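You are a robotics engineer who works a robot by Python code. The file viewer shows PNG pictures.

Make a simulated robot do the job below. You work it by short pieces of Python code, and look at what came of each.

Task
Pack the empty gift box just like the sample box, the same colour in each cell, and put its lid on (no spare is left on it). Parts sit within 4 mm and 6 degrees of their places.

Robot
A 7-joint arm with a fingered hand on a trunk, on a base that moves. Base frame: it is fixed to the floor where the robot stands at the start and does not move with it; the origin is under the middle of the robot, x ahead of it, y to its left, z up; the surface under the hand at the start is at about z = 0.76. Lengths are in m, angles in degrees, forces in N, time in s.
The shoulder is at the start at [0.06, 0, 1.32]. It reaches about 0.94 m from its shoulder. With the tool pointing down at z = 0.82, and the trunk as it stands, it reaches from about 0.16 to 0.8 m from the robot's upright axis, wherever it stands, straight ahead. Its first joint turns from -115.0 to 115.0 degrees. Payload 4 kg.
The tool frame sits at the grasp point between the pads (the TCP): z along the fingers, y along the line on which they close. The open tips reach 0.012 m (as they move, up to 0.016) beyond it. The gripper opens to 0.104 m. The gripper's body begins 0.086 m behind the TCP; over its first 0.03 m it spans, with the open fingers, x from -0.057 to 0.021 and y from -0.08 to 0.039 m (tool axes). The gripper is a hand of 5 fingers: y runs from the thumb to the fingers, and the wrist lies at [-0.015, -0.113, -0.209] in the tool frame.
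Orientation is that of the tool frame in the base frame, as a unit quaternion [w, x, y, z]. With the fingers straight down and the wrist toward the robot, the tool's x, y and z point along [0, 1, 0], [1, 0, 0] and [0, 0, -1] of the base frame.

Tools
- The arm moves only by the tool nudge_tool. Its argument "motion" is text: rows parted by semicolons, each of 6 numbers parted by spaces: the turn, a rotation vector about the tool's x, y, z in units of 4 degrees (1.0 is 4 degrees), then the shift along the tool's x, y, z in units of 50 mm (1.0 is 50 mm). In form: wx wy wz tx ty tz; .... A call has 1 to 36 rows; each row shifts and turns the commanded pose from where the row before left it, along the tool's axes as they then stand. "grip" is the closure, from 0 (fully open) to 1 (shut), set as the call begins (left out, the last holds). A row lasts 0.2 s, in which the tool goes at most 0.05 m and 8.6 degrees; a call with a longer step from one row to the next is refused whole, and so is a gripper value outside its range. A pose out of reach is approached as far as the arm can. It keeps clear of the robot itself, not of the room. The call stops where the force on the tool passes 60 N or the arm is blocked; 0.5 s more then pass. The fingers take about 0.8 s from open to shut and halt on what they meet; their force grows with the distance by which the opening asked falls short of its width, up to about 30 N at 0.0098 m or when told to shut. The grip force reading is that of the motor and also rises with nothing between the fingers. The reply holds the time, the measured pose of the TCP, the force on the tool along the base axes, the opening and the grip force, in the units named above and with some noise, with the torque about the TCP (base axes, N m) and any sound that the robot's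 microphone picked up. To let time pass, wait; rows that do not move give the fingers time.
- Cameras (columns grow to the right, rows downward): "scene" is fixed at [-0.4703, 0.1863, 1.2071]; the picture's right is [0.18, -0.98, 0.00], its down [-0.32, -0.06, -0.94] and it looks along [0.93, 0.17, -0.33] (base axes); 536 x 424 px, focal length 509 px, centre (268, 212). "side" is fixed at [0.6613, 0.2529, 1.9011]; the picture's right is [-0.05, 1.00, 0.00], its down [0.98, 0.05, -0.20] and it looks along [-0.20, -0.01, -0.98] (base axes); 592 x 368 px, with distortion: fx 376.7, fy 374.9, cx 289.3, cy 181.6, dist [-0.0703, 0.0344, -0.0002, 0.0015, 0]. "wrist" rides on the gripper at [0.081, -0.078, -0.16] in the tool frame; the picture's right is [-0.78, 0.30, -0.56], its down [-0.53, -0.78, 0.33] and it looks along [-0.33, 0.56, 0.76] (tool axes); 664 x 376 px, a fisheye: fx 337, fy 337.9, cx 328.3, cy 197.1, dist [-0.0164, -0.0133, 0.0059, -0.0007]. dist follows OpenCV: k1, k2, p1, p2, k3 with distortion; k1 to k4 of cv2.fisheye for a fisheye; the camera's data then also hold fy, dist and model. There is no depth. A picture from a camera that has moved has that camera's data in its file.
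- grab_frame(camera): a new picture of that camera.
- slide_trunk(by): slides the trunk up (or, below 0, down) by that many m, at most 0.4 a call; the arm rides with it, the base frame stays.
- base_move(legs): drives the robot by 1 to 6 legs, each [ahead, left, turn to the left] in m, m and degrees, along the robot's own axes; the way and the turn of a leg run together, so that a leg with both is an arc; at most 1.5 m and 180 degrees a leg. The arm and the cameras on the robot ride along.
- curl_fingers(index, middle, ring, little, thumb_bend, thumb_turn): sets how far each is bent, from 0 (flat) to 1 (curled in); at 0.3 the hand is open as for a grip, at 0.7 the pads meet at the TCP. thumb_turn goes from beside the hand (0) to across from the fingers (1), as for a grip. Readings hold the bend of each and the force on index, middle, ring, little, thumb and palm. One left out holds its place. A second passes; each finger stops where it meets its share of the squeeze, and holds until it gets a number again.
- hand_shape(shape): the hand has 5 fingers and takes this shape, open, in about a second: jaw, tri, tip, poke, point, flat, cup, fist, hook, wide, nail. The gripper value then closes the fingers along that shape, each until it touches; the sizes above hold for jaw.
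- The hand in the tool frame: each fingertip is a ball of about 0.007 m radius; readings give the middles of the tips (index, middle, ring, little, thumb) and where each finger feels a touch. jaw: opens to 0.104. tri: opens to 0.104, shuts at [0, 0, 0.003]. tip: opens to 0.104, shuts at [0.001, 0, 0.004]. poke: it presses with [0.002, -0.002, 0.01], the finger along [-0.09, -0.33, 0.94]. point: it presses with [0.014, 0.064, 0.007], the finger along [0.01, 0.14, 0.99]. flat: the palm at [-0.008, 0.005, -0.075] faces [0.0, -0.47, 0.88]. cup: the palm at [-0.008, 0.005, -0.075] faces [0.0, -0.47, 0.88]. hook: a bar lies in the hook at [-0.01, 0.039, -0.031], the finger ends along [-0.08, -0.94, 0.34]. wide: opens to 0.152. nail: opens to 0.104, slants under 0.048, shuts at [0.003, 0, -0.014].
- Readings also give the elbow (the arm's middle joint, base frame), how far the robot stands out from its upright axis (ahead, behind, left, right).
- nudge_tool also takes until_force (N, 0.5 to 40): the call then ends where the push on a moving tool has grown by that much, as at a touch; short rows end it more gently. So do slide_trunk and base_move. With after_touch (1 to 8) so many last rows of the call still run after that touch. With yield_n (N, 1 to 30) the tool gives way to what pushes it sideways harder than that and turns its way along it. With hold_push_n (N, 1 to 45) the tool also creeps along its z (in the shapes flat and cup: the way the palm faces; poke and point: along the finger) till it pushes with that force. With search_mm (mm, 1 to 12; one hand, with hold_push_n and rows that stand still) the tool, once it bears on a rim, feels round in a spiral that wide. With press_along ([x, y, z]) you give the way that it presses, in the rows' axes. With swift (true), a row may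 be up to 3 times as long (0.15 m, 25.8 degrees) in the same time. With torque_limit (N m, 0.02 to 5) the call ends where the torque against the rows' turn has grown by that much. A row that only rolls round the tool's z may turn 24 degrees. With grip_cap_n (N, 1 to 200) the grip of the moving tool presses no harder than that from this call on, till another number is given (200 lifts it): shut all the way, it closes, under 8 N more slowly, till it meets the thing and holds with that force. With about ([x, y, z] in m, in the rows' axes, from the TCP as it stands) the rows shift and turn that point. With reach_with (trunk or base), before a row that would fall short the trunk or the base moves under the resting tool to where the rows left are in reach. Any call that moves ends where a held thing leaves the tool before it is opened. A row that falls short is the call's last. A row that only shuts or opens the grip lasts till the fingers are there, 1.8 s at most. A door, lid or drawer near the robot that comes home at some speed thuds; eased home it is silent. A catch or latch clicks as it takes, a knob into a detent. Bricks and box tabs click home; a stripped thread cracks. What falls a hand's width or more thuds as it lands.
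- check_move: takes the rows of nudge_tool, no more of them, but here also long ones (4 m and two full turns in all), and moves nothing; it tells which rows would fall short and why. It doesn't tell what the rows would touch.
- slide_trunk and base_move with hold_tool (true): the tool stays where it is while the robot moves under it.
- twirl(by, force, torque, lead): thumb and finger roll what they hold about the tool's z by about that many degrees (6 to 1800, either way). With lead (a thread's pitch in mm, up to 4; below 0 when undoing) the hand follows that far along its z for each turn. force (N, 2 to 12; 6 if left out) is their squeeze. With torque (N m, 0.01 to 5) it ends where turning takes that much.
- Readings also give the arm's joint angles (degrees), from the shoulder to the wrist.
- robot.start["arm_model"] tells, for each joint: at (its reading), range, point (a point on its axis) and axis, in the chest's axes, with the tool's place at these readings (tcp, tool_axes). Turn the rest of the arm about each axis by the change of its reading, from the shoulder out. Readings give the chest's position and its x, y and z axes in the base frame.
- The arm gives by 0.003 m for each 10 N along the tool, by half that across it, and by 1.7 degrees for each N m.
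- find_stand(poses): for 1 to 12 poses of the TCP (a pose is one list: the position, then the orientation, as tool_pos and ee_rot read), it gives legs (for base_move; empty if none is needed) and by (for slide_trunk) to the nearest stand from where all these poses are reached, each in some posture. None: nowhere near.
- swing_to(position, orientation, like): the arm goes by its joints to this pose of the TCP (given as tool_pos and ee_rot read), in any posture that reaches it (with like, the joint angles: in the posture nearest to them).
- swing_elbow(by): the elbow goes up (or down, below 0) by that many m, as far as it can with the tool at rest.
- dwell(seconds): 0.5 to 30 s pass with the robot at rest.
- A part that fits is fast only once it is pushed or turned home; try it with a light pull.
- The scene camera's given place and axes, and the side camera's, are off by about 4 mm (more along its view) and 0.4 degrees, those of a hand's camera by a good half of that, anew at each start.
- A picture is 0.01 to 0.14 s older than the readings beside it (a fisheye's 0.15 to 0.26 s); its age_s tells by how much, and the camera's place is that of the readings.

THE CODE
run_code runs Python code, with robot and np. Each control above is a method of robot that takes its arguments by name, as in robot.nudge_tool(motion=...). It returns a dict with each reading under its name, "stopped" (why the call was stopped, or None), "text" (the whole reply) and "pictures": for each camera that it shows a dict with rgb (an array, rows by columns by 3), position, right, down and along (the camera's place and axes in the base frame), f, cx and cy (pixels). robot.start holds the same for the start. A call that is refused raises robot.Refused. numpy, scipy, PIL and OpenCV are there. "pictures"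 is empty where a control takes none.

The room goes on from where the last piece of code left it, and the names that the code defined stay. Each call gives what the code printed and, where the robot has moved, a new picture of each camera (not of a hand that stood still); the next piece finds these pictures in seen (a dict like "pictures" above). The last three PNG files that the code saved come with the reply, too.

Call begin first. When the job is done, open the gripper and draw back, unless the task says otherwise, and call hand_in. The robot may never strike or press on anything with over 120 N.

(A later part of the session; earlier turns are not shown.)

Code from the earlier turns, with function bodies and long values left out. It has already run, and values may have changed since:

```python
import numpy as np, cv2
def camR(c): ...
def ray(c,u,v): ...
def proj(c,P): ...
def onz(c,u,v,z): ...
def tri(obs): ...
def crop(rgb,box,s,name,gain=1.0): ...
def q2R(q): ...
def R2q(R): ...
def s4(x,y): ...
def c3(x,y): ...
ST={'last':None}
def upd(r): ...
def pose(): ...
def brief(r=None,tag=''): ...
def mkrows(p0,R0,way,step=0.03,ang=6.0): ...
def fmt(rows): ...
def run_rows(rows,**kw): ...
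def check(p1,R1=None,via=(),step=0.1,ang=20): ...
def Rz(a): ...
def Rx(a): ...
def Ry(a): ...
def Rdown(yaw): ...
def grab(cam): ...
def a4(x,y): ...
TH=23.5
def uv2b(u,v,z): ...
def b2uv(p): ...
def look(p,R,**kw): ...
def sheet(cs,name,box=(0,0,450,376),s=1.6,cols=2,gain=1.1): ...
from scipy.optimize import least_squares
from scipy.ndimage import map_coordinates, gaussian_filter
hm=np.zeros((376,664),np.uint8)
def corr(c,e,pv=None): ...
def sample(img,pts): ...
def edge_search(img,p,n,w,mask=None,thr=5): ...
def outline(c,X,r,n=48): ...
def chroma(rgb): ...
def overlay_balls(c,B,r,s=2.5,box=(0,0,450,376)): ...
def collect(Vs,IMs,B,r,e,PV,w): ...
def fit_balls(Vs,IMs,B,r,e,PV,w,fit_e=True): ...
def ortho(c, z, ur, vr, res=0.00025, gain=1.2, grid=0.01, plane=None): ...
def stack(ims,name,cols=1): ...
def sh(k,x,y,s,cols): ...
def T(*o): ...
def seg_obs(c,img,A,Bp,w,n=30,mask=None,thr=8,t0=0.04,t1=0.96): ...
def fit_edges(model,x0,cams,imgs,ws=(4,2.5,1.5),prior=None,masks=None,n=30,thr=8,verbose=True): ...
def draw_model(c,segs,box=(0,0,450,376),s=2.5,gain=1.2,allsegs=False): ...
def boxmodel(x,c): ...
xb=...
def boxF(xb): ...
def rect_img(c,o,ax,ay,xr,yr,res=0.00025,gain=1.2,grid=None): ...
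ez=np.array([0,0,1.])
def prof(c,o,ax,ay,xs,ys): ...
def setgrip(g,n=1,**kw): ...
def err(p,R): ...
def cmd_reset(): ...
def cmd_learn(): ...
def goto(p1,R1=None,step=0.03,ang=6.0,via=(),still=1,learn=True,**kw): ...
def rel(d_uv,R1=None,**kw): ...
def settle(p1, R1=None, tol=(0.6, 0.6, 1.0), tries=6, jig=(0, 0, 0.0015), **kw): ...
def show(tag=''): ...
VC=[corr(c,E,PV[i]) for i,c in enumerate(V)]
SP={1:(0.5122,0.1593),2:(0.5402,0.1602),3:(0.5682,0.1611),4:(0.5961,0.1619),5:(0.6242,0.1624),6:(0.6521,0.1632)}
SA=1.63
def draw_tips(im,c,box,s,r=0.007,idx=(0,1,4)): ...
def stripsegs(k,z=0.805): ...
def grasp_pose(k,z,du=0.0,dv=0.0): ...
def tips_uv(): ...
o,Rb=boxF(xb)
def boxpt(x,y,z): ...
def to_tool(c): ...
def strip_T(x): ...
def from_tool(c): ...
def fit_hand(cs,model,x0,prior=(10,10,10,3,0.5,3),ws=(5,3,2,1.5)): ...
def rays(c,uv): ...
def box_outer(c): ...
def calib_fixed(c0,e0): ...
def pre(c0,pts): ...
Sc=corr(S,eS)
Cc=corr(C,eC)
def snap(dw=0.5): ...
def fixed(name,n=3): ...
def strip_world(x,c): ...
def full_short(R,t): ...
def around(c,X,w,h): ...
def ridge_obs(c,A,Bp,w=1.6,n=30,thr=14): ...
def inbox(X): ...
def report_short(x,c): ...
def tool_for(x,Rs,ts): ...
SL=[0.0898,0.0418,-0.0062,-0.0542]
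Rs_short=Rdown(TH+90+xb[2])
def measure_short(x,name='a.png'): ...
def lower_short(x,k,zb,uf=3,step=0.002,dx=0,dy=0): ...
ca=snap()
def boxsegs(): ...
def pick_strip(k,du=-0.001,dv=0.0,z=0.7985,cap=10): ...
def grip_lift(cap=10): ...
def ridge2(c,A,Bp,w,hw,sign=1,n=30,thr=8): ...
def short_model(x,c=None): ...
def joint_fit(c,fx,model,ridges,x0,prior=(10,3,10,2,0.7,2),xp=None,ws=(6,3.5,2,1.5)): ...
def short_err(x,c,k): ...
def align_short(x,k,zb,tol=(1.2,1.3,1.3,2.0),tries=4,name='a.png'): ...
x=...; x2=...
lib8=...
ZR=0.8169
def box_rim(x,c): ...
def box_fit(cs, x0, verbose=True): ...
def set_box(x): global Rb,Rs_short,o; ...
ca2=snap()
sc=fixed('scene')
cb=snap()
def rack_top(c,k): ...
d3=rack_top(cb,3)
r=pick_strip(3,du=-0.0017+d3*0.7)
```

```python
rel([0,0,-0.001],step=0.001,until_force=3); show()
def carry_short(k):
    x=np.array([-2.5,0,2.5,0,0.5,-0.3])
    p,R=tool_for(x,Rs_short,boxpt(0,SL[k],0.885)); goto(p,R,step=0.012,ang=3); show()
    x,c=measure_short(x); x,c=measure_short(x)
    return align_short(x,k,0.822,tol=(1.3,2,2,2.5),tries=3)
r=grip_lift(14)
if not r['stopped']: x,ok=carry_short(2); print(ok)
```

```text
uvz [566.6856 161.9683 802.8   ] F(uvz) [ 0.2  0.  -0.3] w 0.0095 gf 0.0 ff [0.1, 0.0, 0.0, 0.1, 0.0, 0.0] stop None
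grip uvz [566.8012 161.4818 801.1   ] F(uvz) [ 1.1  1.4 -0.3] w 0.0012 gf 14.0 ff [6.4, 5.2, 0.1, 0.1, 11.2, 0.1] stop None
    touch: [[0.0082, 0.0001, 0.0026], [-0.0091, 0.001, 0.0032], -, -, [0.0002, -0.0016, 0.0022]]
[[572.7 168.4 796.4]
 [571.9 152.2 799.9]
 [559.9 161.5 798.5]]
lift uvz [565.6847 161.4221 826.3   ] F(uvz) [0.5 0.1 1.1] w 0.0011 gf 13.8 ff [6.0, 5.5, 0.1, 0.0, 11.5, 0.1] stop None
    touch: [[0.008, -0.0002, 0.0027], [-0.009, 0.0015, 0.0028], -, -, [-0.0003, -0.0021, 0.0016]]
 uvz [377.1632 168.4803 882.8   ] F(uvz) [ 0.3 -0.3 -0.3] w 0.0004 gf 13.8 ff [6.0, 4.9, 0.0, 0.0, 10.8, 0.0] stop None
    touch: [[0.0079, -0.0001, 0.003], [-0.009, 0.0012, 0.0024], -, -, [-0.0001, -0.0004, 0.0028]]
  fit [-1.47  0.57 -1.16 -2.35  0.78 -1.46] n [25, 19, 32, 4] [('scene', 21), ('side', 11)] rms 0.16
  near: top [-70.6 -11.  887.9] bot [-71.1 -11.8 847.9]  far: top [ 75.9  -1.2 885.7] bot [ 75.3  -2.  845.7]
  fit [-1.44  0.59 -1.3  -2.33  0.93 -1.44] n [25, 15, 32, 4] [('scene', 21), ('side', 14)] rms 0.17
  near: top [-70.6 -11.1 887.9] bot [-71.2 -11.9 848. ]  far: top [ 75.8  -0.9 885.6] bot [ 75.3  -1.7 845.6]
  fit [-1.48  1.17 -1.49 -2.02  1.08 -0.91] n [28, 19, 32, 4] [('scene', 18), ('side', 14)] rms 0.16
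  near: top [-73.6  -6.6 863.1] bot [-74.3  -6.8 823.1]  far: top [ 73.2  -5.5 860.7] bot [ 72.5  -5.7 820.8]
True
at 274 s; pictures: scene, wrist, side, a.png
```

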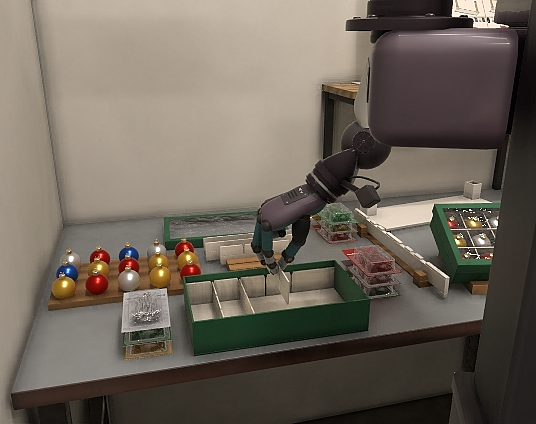

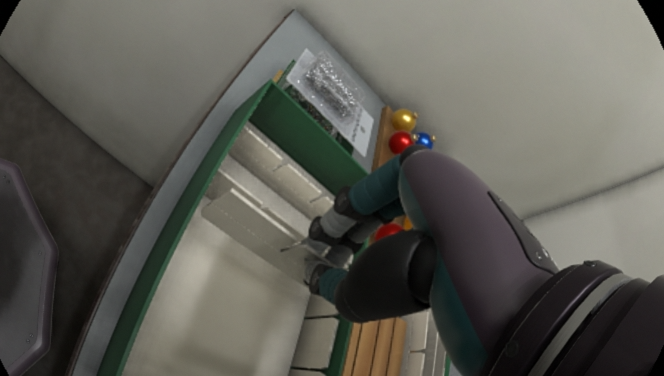

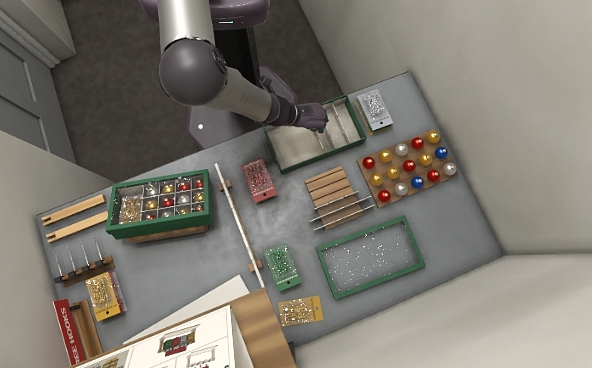

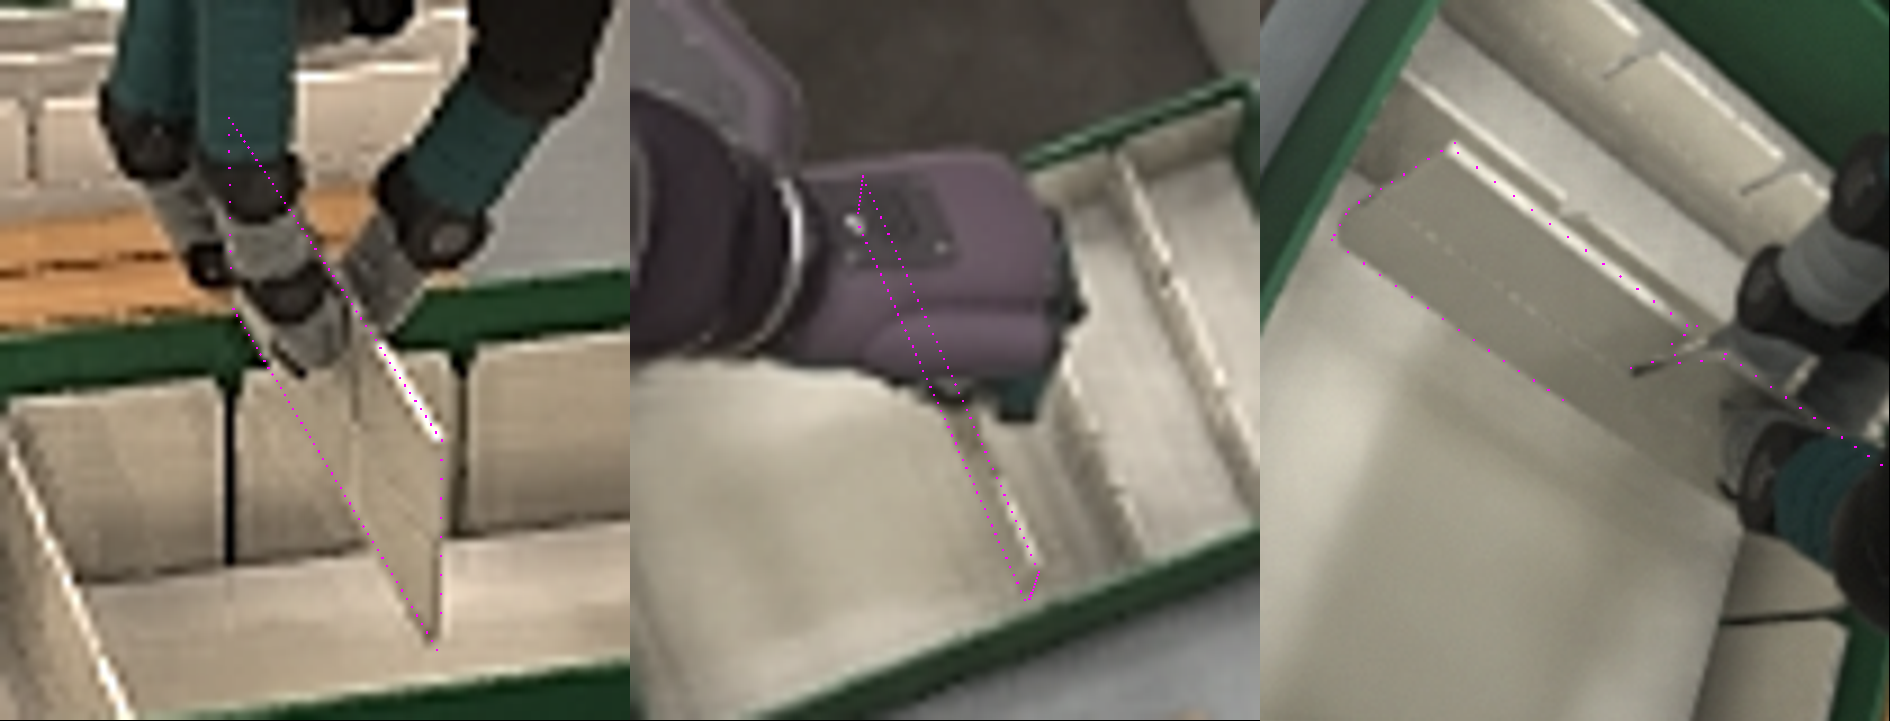

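```python
def insert_short(x,k):
    x,ok=align_short(x,k,0.808,tol=(1.3,1.4,1.4,2.5),tries=4)
    if not ok: return x,False
    for zb in (0.796,0.785):
        r=lower_short(x,k,zb); x2,c=measure_short(x,'a.png'); d=x2-x; x=x2
        if r['stopped'] or abs(d[1])>2: print('check',d); return x,False
    r=lower_short(x,k,0.762,uf=3.5); x,c=measure_short(x,'a.png')
    return x,True
x,ok=insert_short(x,2); print(ok)
```

```text
fit [-1.02  1.41 -2.16 -2.05  1.1  -1.03] n [27, 18, 32, 0] [('scene', 21), ('side', 13)] rms 0.13
  near: top [-73.5  -6.9 849.1] bot [-73.9  -7.1 809.1]  far: top [ 73.3  -5.5 847.8] bot [ 72.9  -5.7 807.8]
zb 0.796 uvz [375.5404 169.513  833.8   ] F(uvz) [ 0.8 -0.6  0.4] w 0.0001 gf 14.0 ff [5.2, 5.7, 0.0, 0.0, 11.0, 0.0] stop None
    touch: [[0.0083, 0.0002, 0.0031], [-0.0091, 0.0009, 0.0031], -, -, [-0.0005, -0.0013, 0.0039]]
  fit [-0.5   1.04 -2.47 -1.9   1.42 -0.41] n [28, 15, 24, 0] [('scene', 21), ('side', 16)] rms 0.16
  near: top [-72.6  -6.2 836.1] bot [-72.6  -6.5 796.1]  far: top [ 74.2  -5.6 836.3] bot [ 74.2  -5.9 796.3]
zb 0.785 uvz [374.9902 169.7522 823.5   ] F(uvz) [-0.2  0.6  0. ] w 0.0001 gf 13.9 ff [5.1, 5.9, 0.1, 0.0, 10.6, 0.1] stop None
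    touch: [[0.0081, -0.0003, 0.0023], [-0.0098, 0.0006, 0.0038], -, -, [0.0004, -0.0016, 0.0028]]
  fit [-1.68  0.89 -2.96 -2.69  0.93 -0.78] n [28, 10, 19, 7] [('scene', 18), ('side', 14)] rms 0.15
  near: top [-72.7  -7.3 826.1] bot [-72.5  -6.5 786.1]  far: top [ 74.1  -6.1 826.9] bot [ 74.3  -5.2 786.9]
zb 0.762 uvz [375.0181 170.0672 798.6   ] F(uvz) [-0.2  0.1 -0.3] w 0.0001 gf 14.1 ff [4.8, 6.3, 0.1, 0.0, 11.4, 0.0] stop None
    touch: [[0.0077, 0.0003, 0.0023], [-0.0091, 0.0008, 0.0042], -, -, [-0.0008, -0.0023, 0.0031]]
  fit [-0.88  1.81 -3.22 -3.3   0.65 -0.49] n [22, 0, 15, 7] [('scene', 7), ('side', 6)] rms 0.11
  near: top [-71.9  -6.1 803.1] bot [-72.6  -6.5 763.1]  far: top [ 74.9  -5.5 800.4] bot [ 74.1  -5.9 760.4]
True
at 284 s; pictures: scene, wrist, side, a.png
```

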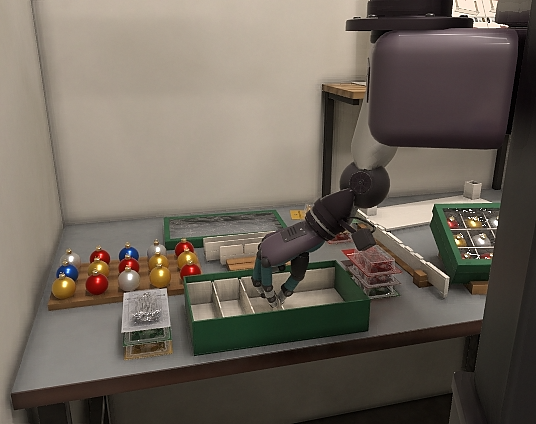

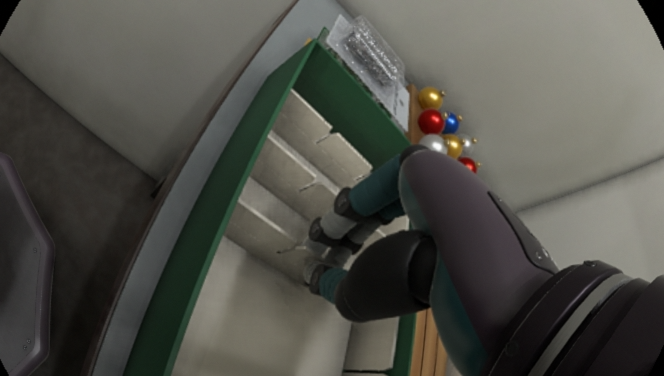

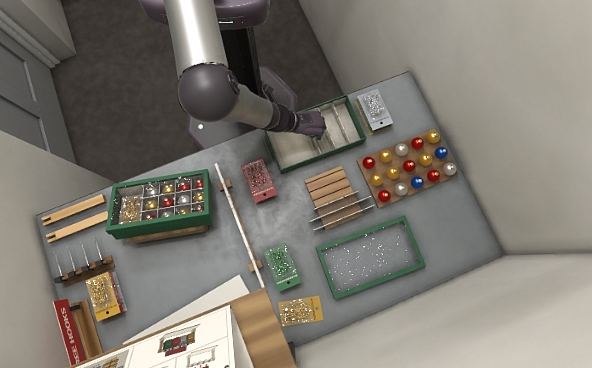

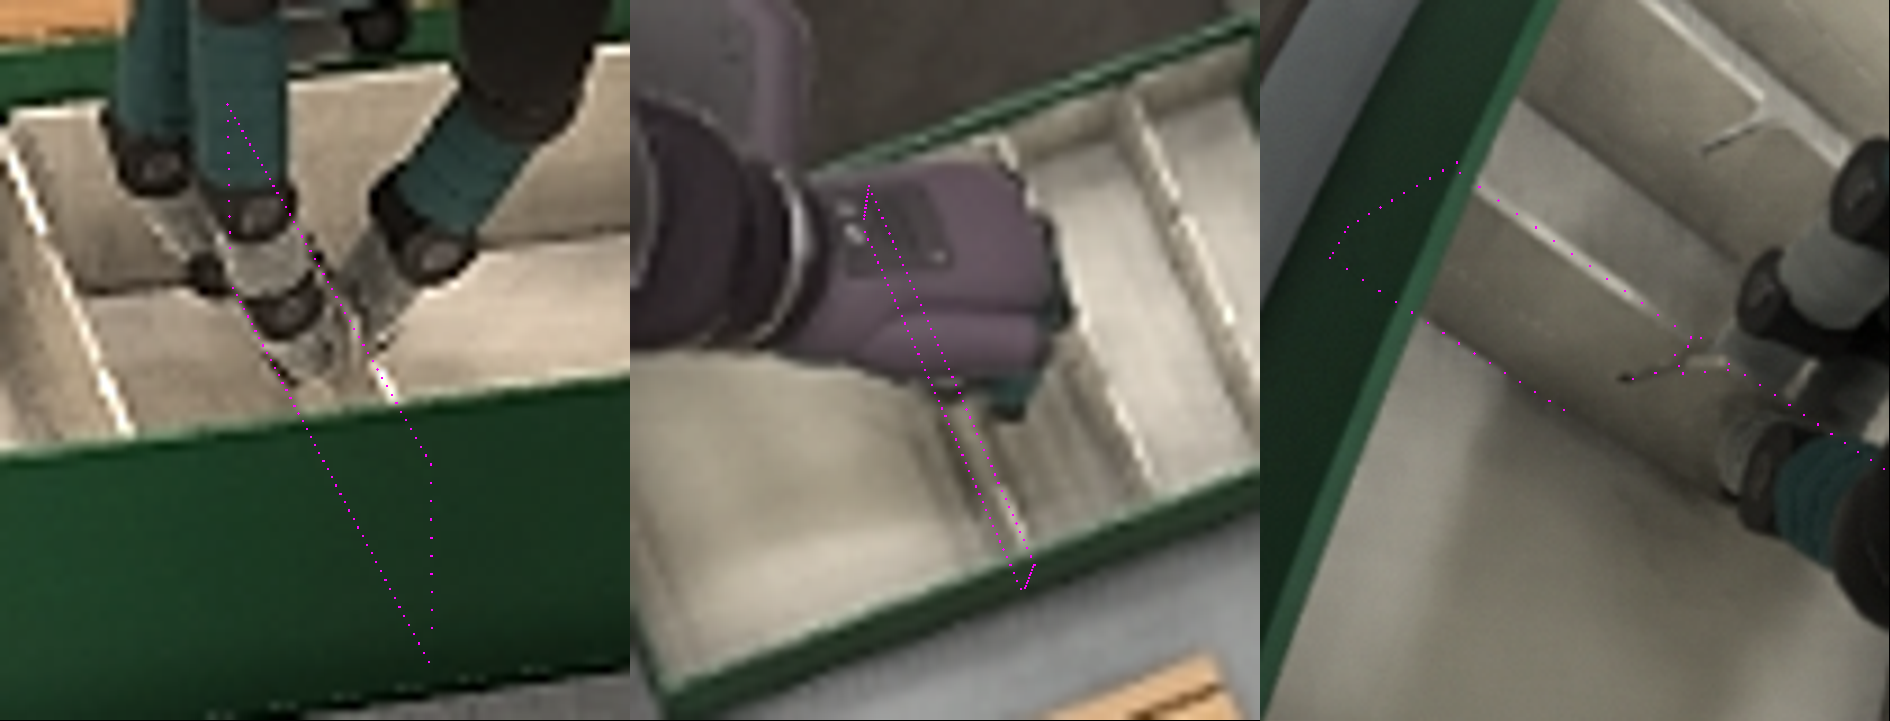

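```python
def release_and_look():
    setgrip(0.9,2); rel([0,0,0.03],step=0.005,until_force=3); show()
    goto(uv2b(0.42,0.14,0.89),Rdown(TH+60),step=0.025); ca=snap(); sc=fixed('scene')
    a=box_fit([ca],xb); b=box_fit([sc],xb); set_box((a+b)/2+[0,0.0002,-0.25]); print(xb[:3])
    draw_model(ca,boxsegs(),(0,0,400,376),2.6).save('a.png'); return ca
ca=release_and_look()
goto(uv2b(0.60,0.09,0.88),Rdown(TH),step=0.025); cb=snap()
print([round(rack_top(cb,k)*1000,1) for k in (4,5,6)]); d4=rack_top(cb,4)
r=pick_strip(4,du=-0.0017+d4*0.7,z=0.798)
```

```text
uvz [375.5564 170.0513 827.9   ] F(uvz) [ 0.2  0.4 -0.5] w 0.0105 gf 0.0 ff [0.0, 0.1, 0.0, 0.0, 0.0, 0.1] stop None
  box u 376.8 v 176.5 yaw 0.69 [25, 8, 29] rms 0.27
  box u 376.8 v 177.5 yaw 0.87 [35, 32, 35, 21] rms 0.33
[0.3768 0.1772 0.5302]
[-0.3, -0.3, -0.2]
opening 0.0091
down uvz [595.3579 160.9508 801.4   ] F(uvz) [-0.8  1.   0.7] w 0.0089 gf 0.1 ff [0.0, 0.6, 0.0, 0.0, 0.1, 0.1] stop None
    touch: [-, [-0.007, 0.0313, 0.0007], -, -, -]
[[607.  168.3 798.1]
 [606.7 150.9 799.7]
 [583.4 160.  797.5]]
at 300 s; pictures: scene, wrist, side, a.png
```

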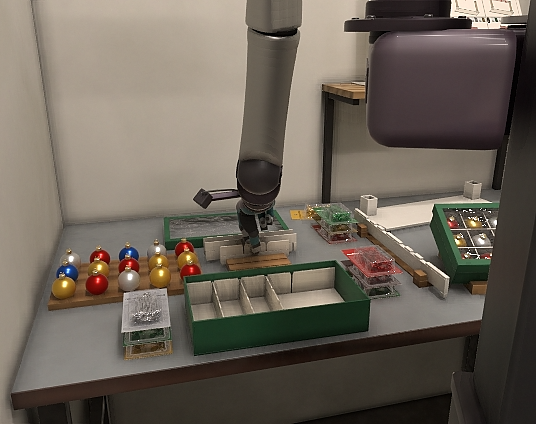

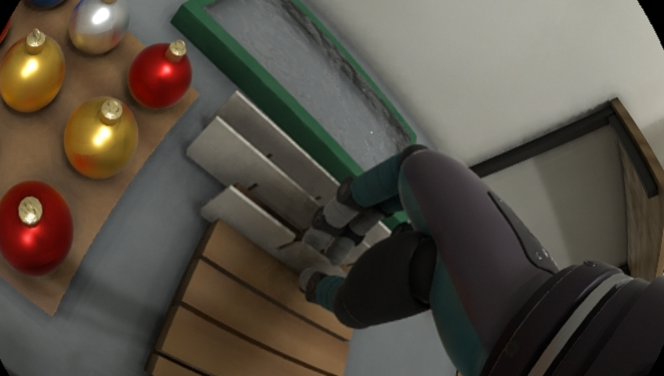

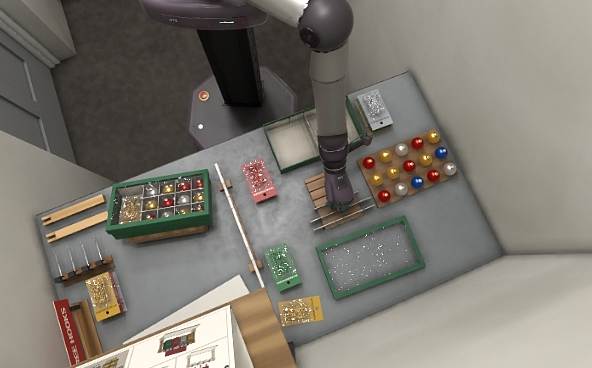

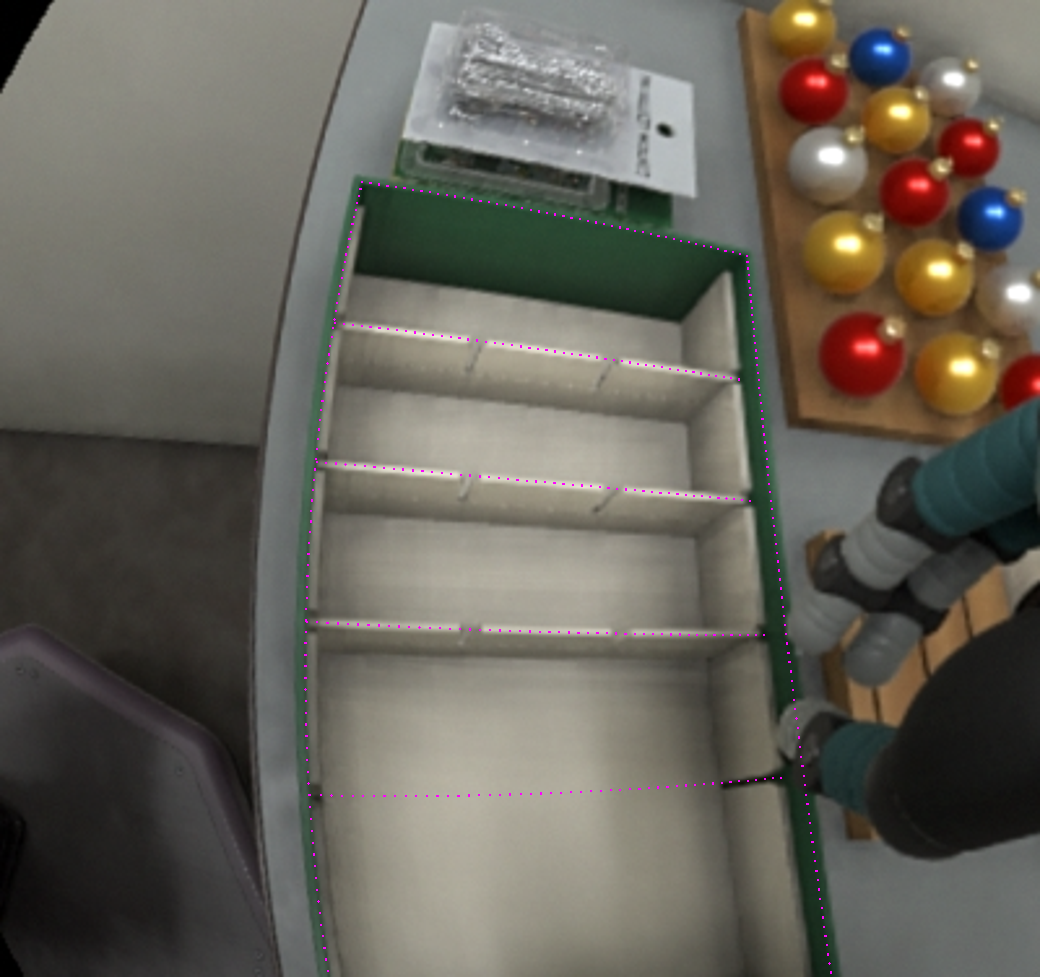

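```python
print(ST['last']['joint angles'],b2uv(ST['last']['elbow']))
r=grip_lift(14)
if not r['stopped']: x,ok=carry_short(3); print(ok)
print(ST['last']['joint angles'],b2uv(ST['last']['elbow']))
```

```text
[-56.4, 88.4, -8.0, 75.8, 51.9, -28.4, -24.1] [0.3495 0.1657 1.3287]
grip uvz [595.3181 160.8591 801.    ] F(uvz) [ 0.1 -0.2 -0.3] w 0.0 gf 13.8 ff [5.5, 7.0, 0.0, 0.0, 12.6, 0.0] stop None
    touch: [[0.0074, 0.0011, 0.0028], [-0.0079, 0.001, 0.0035], -, -, [0.0, -0.0006, 0.0023]]
[[601.  169.1 797.6]
 [601.7 152.7 799.9]
 [589.7 160.3 796.7]]
lift uvz [593.9066 162.1271 825.4   ] F(uvz) [ 0.6  0.7 -0.4] w 0.0 gf 13.9 ff [6.0, 6.4, 0.0, 0.1, 12.5, 0.0] stop None
    touch: [[0.0092, 0.0008, 0.0028], [-0.0088, 0.0012, 0.0047], -, -, [0.0003, -0.0003, 0.0035]]
 uvz [377.1142 121.7216 882.1   ] F(uvz) [ 0.7 -0.1  0.6] w 0.0 gf 14.0 ff [6.3, 7.1, 0.1, 0.0, 13.4, 0.0] stop None
    touch: [[0.0091, 0.0002, 0.0031], [-0.0077, 0.0008, 0.003], -, -, [-0.0002, -0.0022, 0.0037]]
  fit [-2.44  0.13  0.09 -0.98  0.35 -1.25] n [23, 19, 32, 6] [('scene', 17)] rms 0.17
  near: top [-72.5 -57.1 885.8] bot [-72.5 -57.2 845.8]  far: top [ 74.2 -51.3 885.8] bot [ 74.2 -51.4 845.8]
  fit [-2.4  -0.01  0.01 -1.04  0.49 -1.27] n [19, 19, 32, 6] [('scene', 20), ('side', 4)] rms 0.17
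  near: top [-72.4 -57.1 885.6] bot [-72.3 -57.2 845.6]  far: top [ 74.3 -51.1 886. ] bot [ 74.4 -51.2 846. ]
  fit [-2.83  1.2   0.9  -1.22  0.59 -1.57] n [27, 18, 32, 7] [('scene', 16), ('side', 7)] rms 0.14
  near: top [-73.1 -53.  863.8] bot [-73.8 -53.  823.8]  far: top [ 73.7 -54.2 861.4] bot [ 73.  -54.1 821.4]
True
[-31.8, 75.9, -4.6, 111.0, -67.1, -48.9, -22.1] [0.3903 0.0265 1.4054]
at 317 s; pictures: scene, wrist, side, a.png
```

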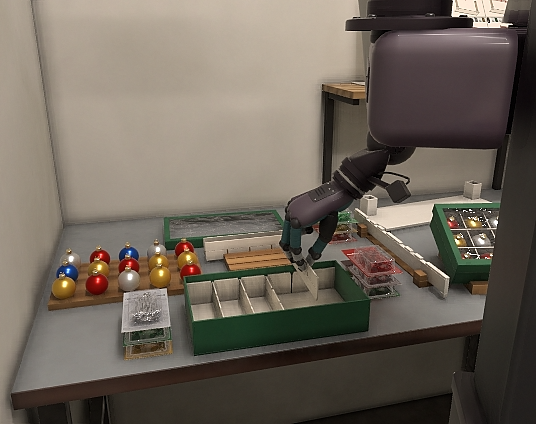

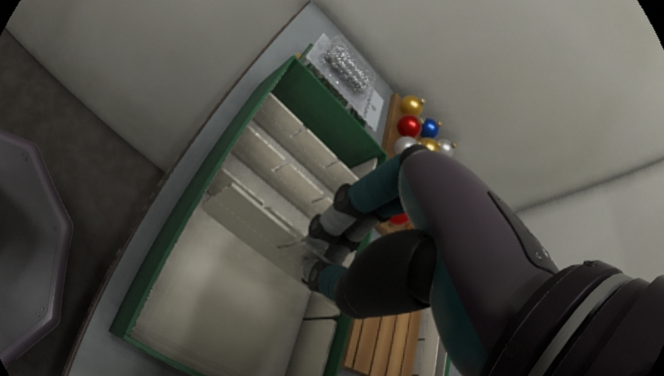

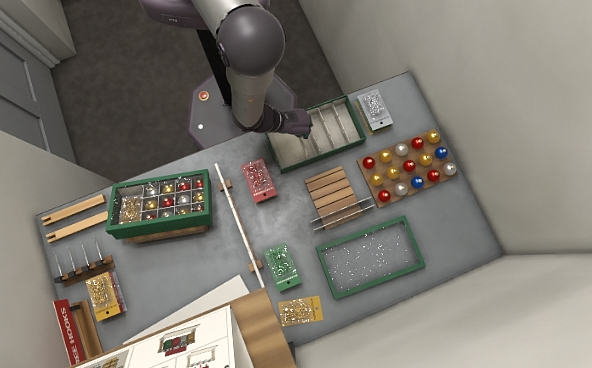

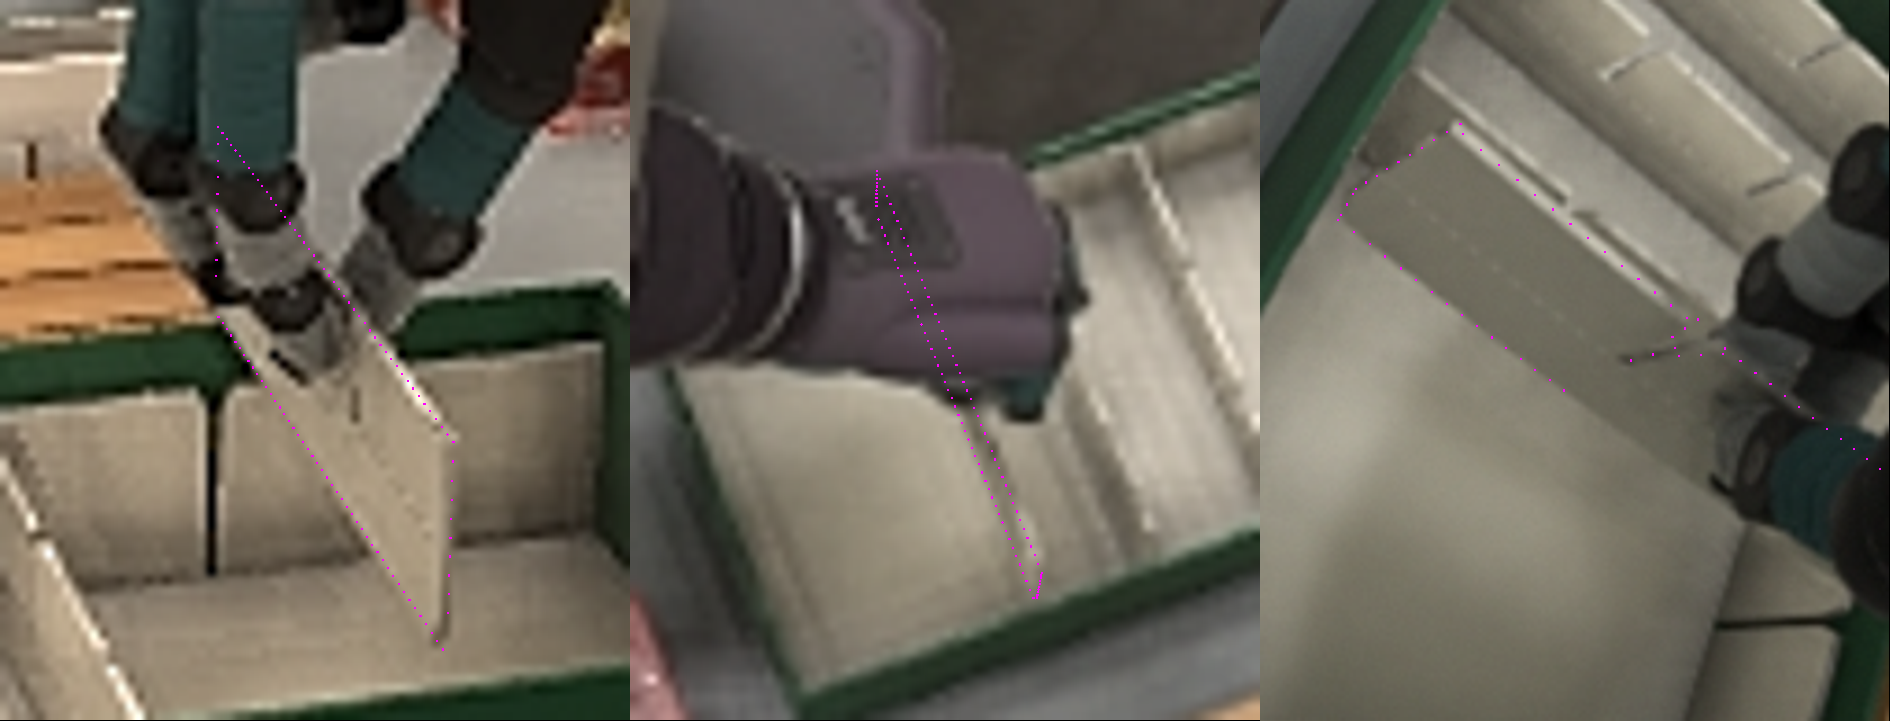

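```python
x,ok=insert_short(x,3); print(ok)
```

```text
fit [-3.38  0.61  4.32 -0.73  0.21 -2.01] n [27, 18, 32, 6] [('scene', 19)] rms 0.13
  near: top [-73.5 -49.6 847.3] bot [-73.1 -49.4 807.3]  far: top [ 73.  -58.6 848.8] bot [ 73.4 -58.4 808.8]
  fit [-2.99  0.62  3.4  -0.76  0.1  -2.06] n [27, 15, 32, 7] [('scene', 19)] rms 0.14
  near: top [-73.1 -55.3 848.4] bot [-73.  -55.6 808.4]  far: top [ 73.7 -52.9 848.9] bot [ 73.8 -53.3 808.9]
  fit [-3.    0.25  3.48 -0.78 -0.08 -2.52] n [26, 19, 32, 7] [('scene', 19)] rms 0.14
  near: top [-73.7 -53.9 848.4] bot [-73.3 -53.8 808.4]  far: top [ 73.1 -54.6 850.1] bot [ 73.5 -54.6 810.1]
zb 0.796 uvz [376.8551 122.3795 831.    ] F(uvz) [-0.4 -0.2  0.7] w 0.0 gf 14.8 ff [5.5, 7.2, 0.0, 0.0, 12.9, 0.0] stop None
    touch: [[0.0098, 0.0011, 0.0038], [-0.0068, 0.0011, 0.003], -, -, [0.0005, -0.0008, 0.0031]]
  fit [-2.77  0.11  3.6  -0.97  0.1  -2.41] n [26, 18, 32, 7] [('scene', 19)] rms 0.14
  near: top [-72.4 -53.7 836.1] bot [-72.3 -53.8 796.1]  far: top [ 74.4 -54.7 836.5] bot [ 74.5 -54.8 796.5]
zb 0.785 uvz [376.0018 122.4234 820.8   ] F(uvz) [ 0.6 -0.1 -0.1] w 0.0 gf 14.4 ff [5.7, 7.0, 0.0, 0.0, 12.7, 0.1] stop None
    touch: [[0.0088, 0.0, 0.003], [-0.0067, -0.0009, 0.0034], -, -, [0.0009, -0.001, 0.0028]]
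  fit [-2.04  0.19  3.74 -0.89  0.26 -2.45] n [26, 14, 28, 7] [('scene', 21)] rms 0.15
  near: top [-73.  -52.9 825.2] bot [-72.9 -53.5 785.2]  far: top [ 73.8 -52.9 825.4] bot [ 73.9 -53.5 785.4]
zb 0.762 uvz [376.1254 123.4601 798.2   ] F(uvz) [0.5 0.9 1.1] w 0.0 gf 13.9 ff [5.5, 6.5, 0.0, 0.0, 12.1, 0.1] stop None
    touch: [[0.0089, 0.0007, 0.0032], [-0.0084, 0.0002, 0.0034], -, -, [0.0, -0.0014, 0.0036]]
  fit [-2.2   0.36  3.95 -1.03  0.28 -1.83] n [25, 3, 26, 7] [('scene', 8)] rms 0.11
  near: top [-72.8 -53.2 802.5] bot [-72.8 -53.  762.5]  far: top [ 74.  -53.7 802.5] bot [ 74.  -53.5 762.5]
True
at 331 s; pictures: scene, wrist, side, a.png
```

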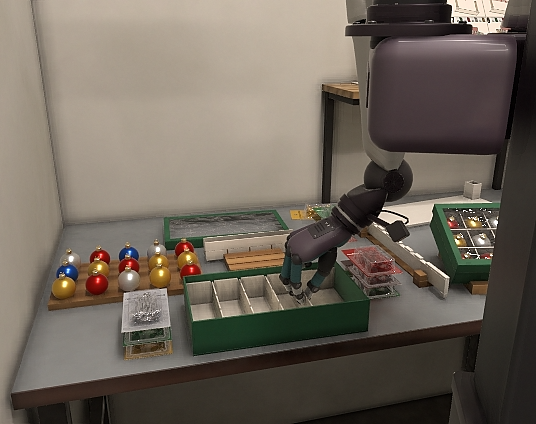

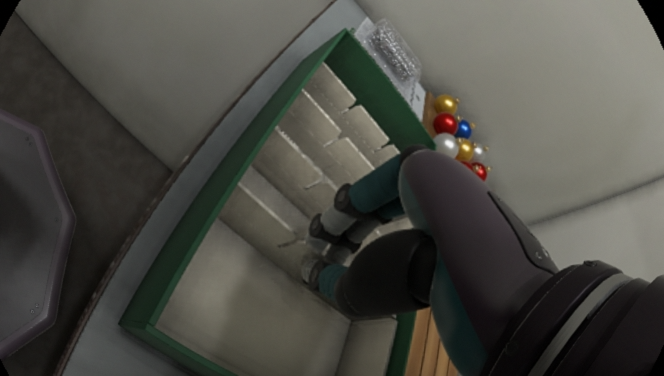

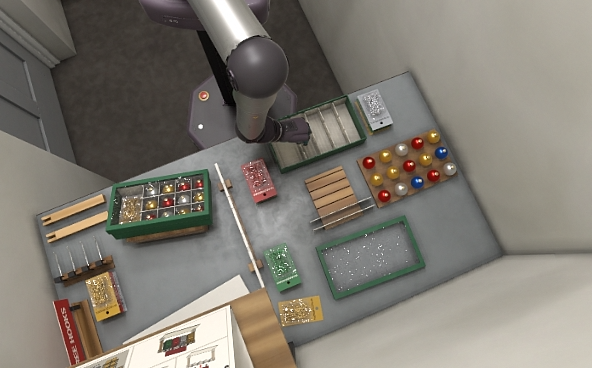

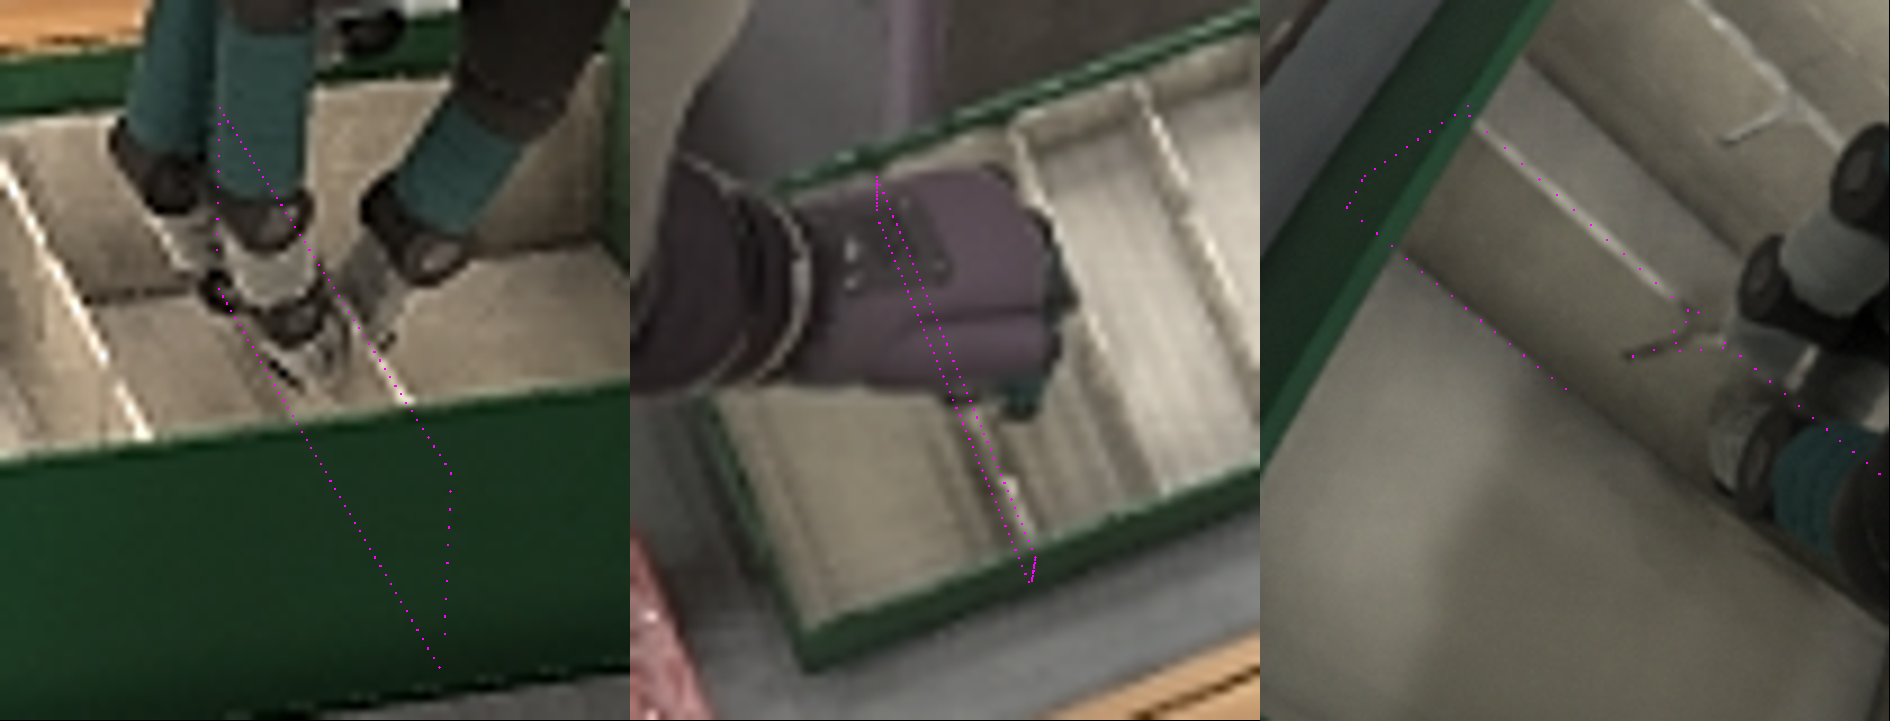

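```python
ca=release_and_look()
goto(uv2b(0.62,0.09,0.88),Rdown(TH),step=0.025); cb=snap(); print(ST['last']['joint angles'],b2uv(ST['last']['elbow']))
print([round(rack_top(cb,k)*1000,1) for k in (5,6)]); d5=rack_top(cb,5)
r=pick_strip(5,du=-0.0017+d5*0.7+0.0005,dv=-0.017,z=0.798)
```

```text
uvz [377.2498 122.535  825.1   ] F(uvz) [-0.6  0.7  0.3] w 0.0103 gf 0.0 ff [0.0, 0.0, 0.0, 0.1, 0.0, 0.1] stop None
  box u 375.9 v 177.1 yaw 0.54 [22, 12, 27] rms 0.36
  box u 376.8 v 178.2 yaw 0.80 [37, 34, 34, 26] rms 0.33
[0.3763 0.1778 0.4172]
[-44.4, 74.0, -11.2, 85.8, 7.1, -15.0, 13.8] [0.3705 0.0947 1.4108]
[1.7, -0.3]
opening 0.0095
STOPPED: stopped in row 13: the force on the tool changed by as much as was asked; the commanded pose now lies on the row's line, as far along as the tool got
down uvz [625.4095 145.0489 803.    ] F(uvz) [-0.1  0.3  0. ] w 0.0097 gf 0.1 ff [0.0, 1.1, 0.1, 0.1, 0.1, 0.0] stop stopped in row 13: the force on the tool changed by as much as was asked; the commanded pose now lies on the row's line, as far along as the tool got
    touch: [-, [-0.0067, 0.0271, 0.0015], -, -, -]
[[637.2 153.1 798.5]
 [637.7 136.1 801.8]
 [613.5 144.2 798.3]]
at 347 s; pictures: scene, wrist, side, a.png
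```

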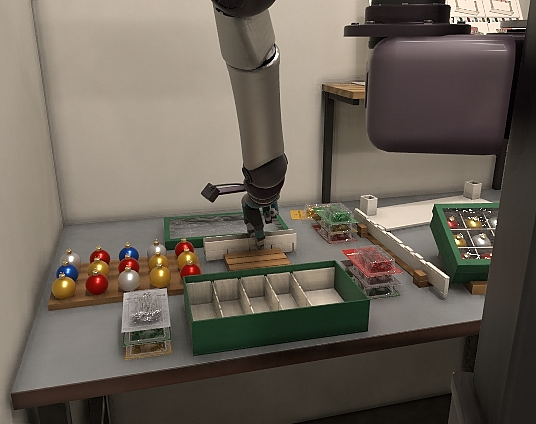

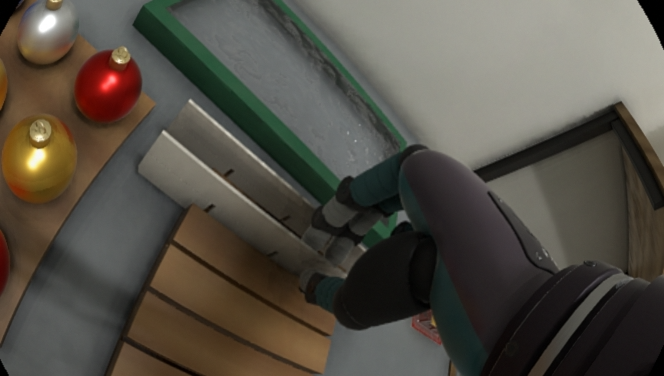

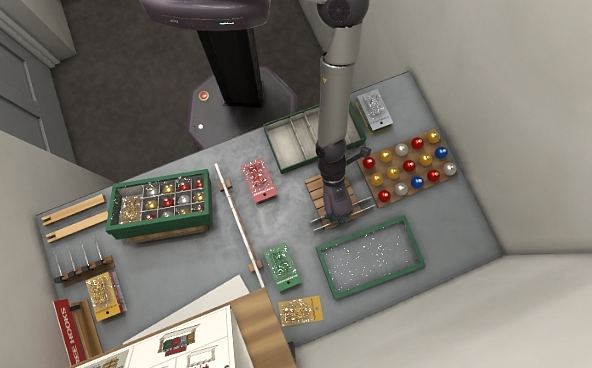

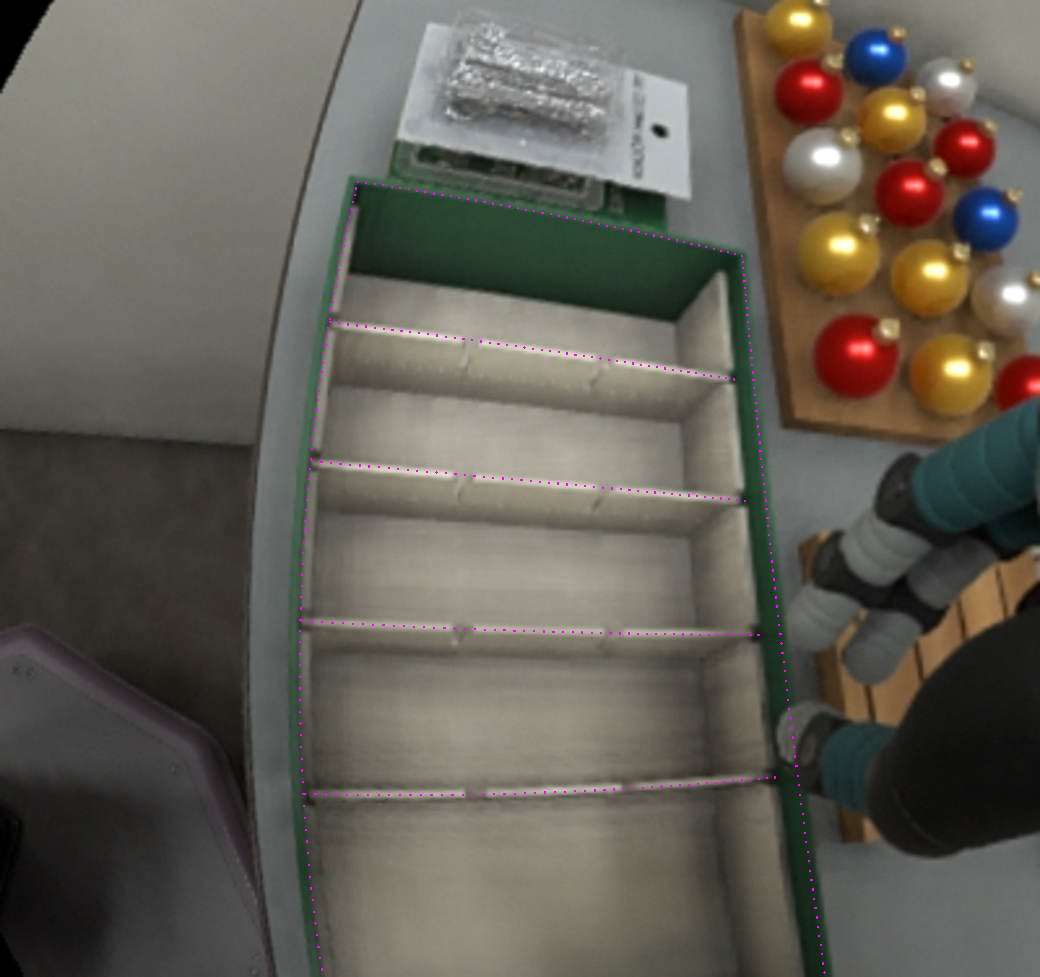

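```python
print(ST['last']['joint angles'],b2uv(ST['last']['elbow']))
rel([-0.0013,0,-0.001],step=0.001,until_force=3.5); show(); print(tips_uv().round(1))
def long_model(x,c=None):
    R,t=strip_T(x); F=lambda *p:t+R@np.array(p)/1000; L=99.5
    return [(F(12,0,0),F(L-1,0,0),'B'),(F(L,0,0),F(L,0,32),'E'),(F(L-2,-1,40),F(58,-1,40),'E'),(F(48,-1,40),F(10,-1,40),'E'),(F(L,0,32),F(L-2,0,40),False),
            (F(53,-0.3,21),F(53,-0.3,33),'D'),(F(5,-0.3,21),F(5,-0.3,33),'D'),(F(12,0,0),F(-40,0,0),False)]
def full_long(R,t):
    F=lambda *p:t+R@np.array(p)/1000; L=99.5
    return [(F(-L,0,0),F(L,0,0),True),(F(L,0,0),F(L,0,32),True),(F(-L,0,0),F(-L,0,32),True),(F(L-2,0,40),F(-L+2,0,40),True)]+[(F(s,0,20),F(s,0,40),True) for s in (53,5,-43,-91)]
RL=[(15,97),(-97,-50)]; YL=0.0368
def long_err(x,c,xr):
    R,t=strip_world(x,c); F=lambda *p:inbox(t+R@np.array(p)/1000)*1000
    l,r=F(53,0,40),F(-91,0,40); print('  left slot',l.round(1),'right slot',r.round(1),'top mid',F(0,0,0).round(1))
    return np.array([(l[1]+r[1])/2-17.8,l[0]-xr*1000,r[0]-xr*1000,l[2]-r[2]])
def measure_long(x,xr,name='a.png'):
    c=snap(); sc=fixed('scene'); sd=fixed('side')
    x=joint_fit(c,[sc,sd],long_model,RL,x); e=long_err(x,c,xr)
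    R,t=strip_world(x,c); segs=full_long(R,t)
    stack([draw_model(sc,segs,around(sc,t-ez*.02,160,90),6),draw_model(sd,segs,around(sd,t,96,54),10),draw_model(to_tool(c),long_model(x),(110,110,350,330),2.45,allsegs=True)],name,2)
    return x,c,e
r=grip_lift(14)
def Rs_long(): return Rdown(TH+xb[2])
if not r['stopped']:
    x=np.array([-2.5,0,2.0,17,0.5,-0.5])
    p,R=tool_for(x,Rs_long(),boxpt(0.024,YL,0.885)); goto(p,R,step=0.012,ang=3); show(); print(ST['last']['joint angles'],b2uv(ST['last']['elbow']))
    x,c,e=measure_long(x,0.024); x,c,e=measure_long(x,0.024)
```

```text
[-70.4, 95.5, -34.0, 72.1, 36.6, -11.8, 15.4] [0.2925 0.2301 1.2803]
 uvz [624.4805 145.6709 802.3   ] F(uvz) [-0.2 -0.   0.4] w 0.0097 gf 0.0 ff [0.0, 0.0, 0.1, 0.0, 0.0, 0.0] stop None
[[636.2 153.7 797.8]
 [636.9 136.5 801.3]
 [612.6 144.9 797.6]]
grip uvz [624.5204 145.7626 802.2   ] F(uvz) [-0.7 -0.4  0.6] w 0.0011 gf 13.9 ff [5.6, 6.1, 0.1, 0.1, 11.9, 0.0] stop None
    touch: [[0.0092, 0.0005, 0.0027], [-0.0101, 0.0013, 0.0033], -, -, [0.0007, -0.0016, 0.0031]]
[[630.4 154.4 797.7]
 [629.7 135.3 801.3]
 [618.1 145.1 799.9]]
lift uvz [624.1216 144.8456 826.1   ] F(uvz) [0.  0.  0.5] w 0.001 gf 14.3 ff [5.9, 6.0, 0.0, 0.0, 12.0, 0.0] stop None
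    touch: [[0.0088, 0.0011, 0.0028], [-0.0096, 0.0016, 0.003], -, -, [0.0011, -0.001, 0.0029]]
 uvz [399.8435 199.0739 882.9   ] F(uvz) [ 0.1 -0.5 -0.4] w 0.0006 gf 14.0 ff [5.3, 6.8, 0.0, 0.1, 11.9, 0.0] stop None
    touch: [[0.0093, 0.0001, 0.0036], [-0.0069, 0.0004, 0.0027], -, -, [-0.0002, -0.0013, 0.0031]]
[-98.7, 77.4, -26.3, 111.2, 47.7, -22.3, 19.1] [0.1433 0.306  1.3947]
  fit [-1.05 -0.07  1.62 16.81 -0.25 -1.06] n [48, 21, 26, 25, 8, 8] [('scene', 31), ('scene', 22), ('side', 21), ('side', 20)] rms 0.28
  left slot [ 21.6  89.8 846.2] right slot [ 22.2 -54.2 846.3] top mid [ 22.8  36.8 886.2]
  fit [-1.2   0.    1.63 16.83 -0.51 -1.26] n [47, 21, 26, 25, 8, 8] [('scene', 31), ('scene', 22), ('side', 26), ('side', 19)] rms 0.28
  left slot [ 21.5  89.8 846.4] right slot [ 22.  -54.2 846.4] top mid [ 22.5  36.8 886.4]
at 359 s; pictures: scene, wrist, side, a.png
```

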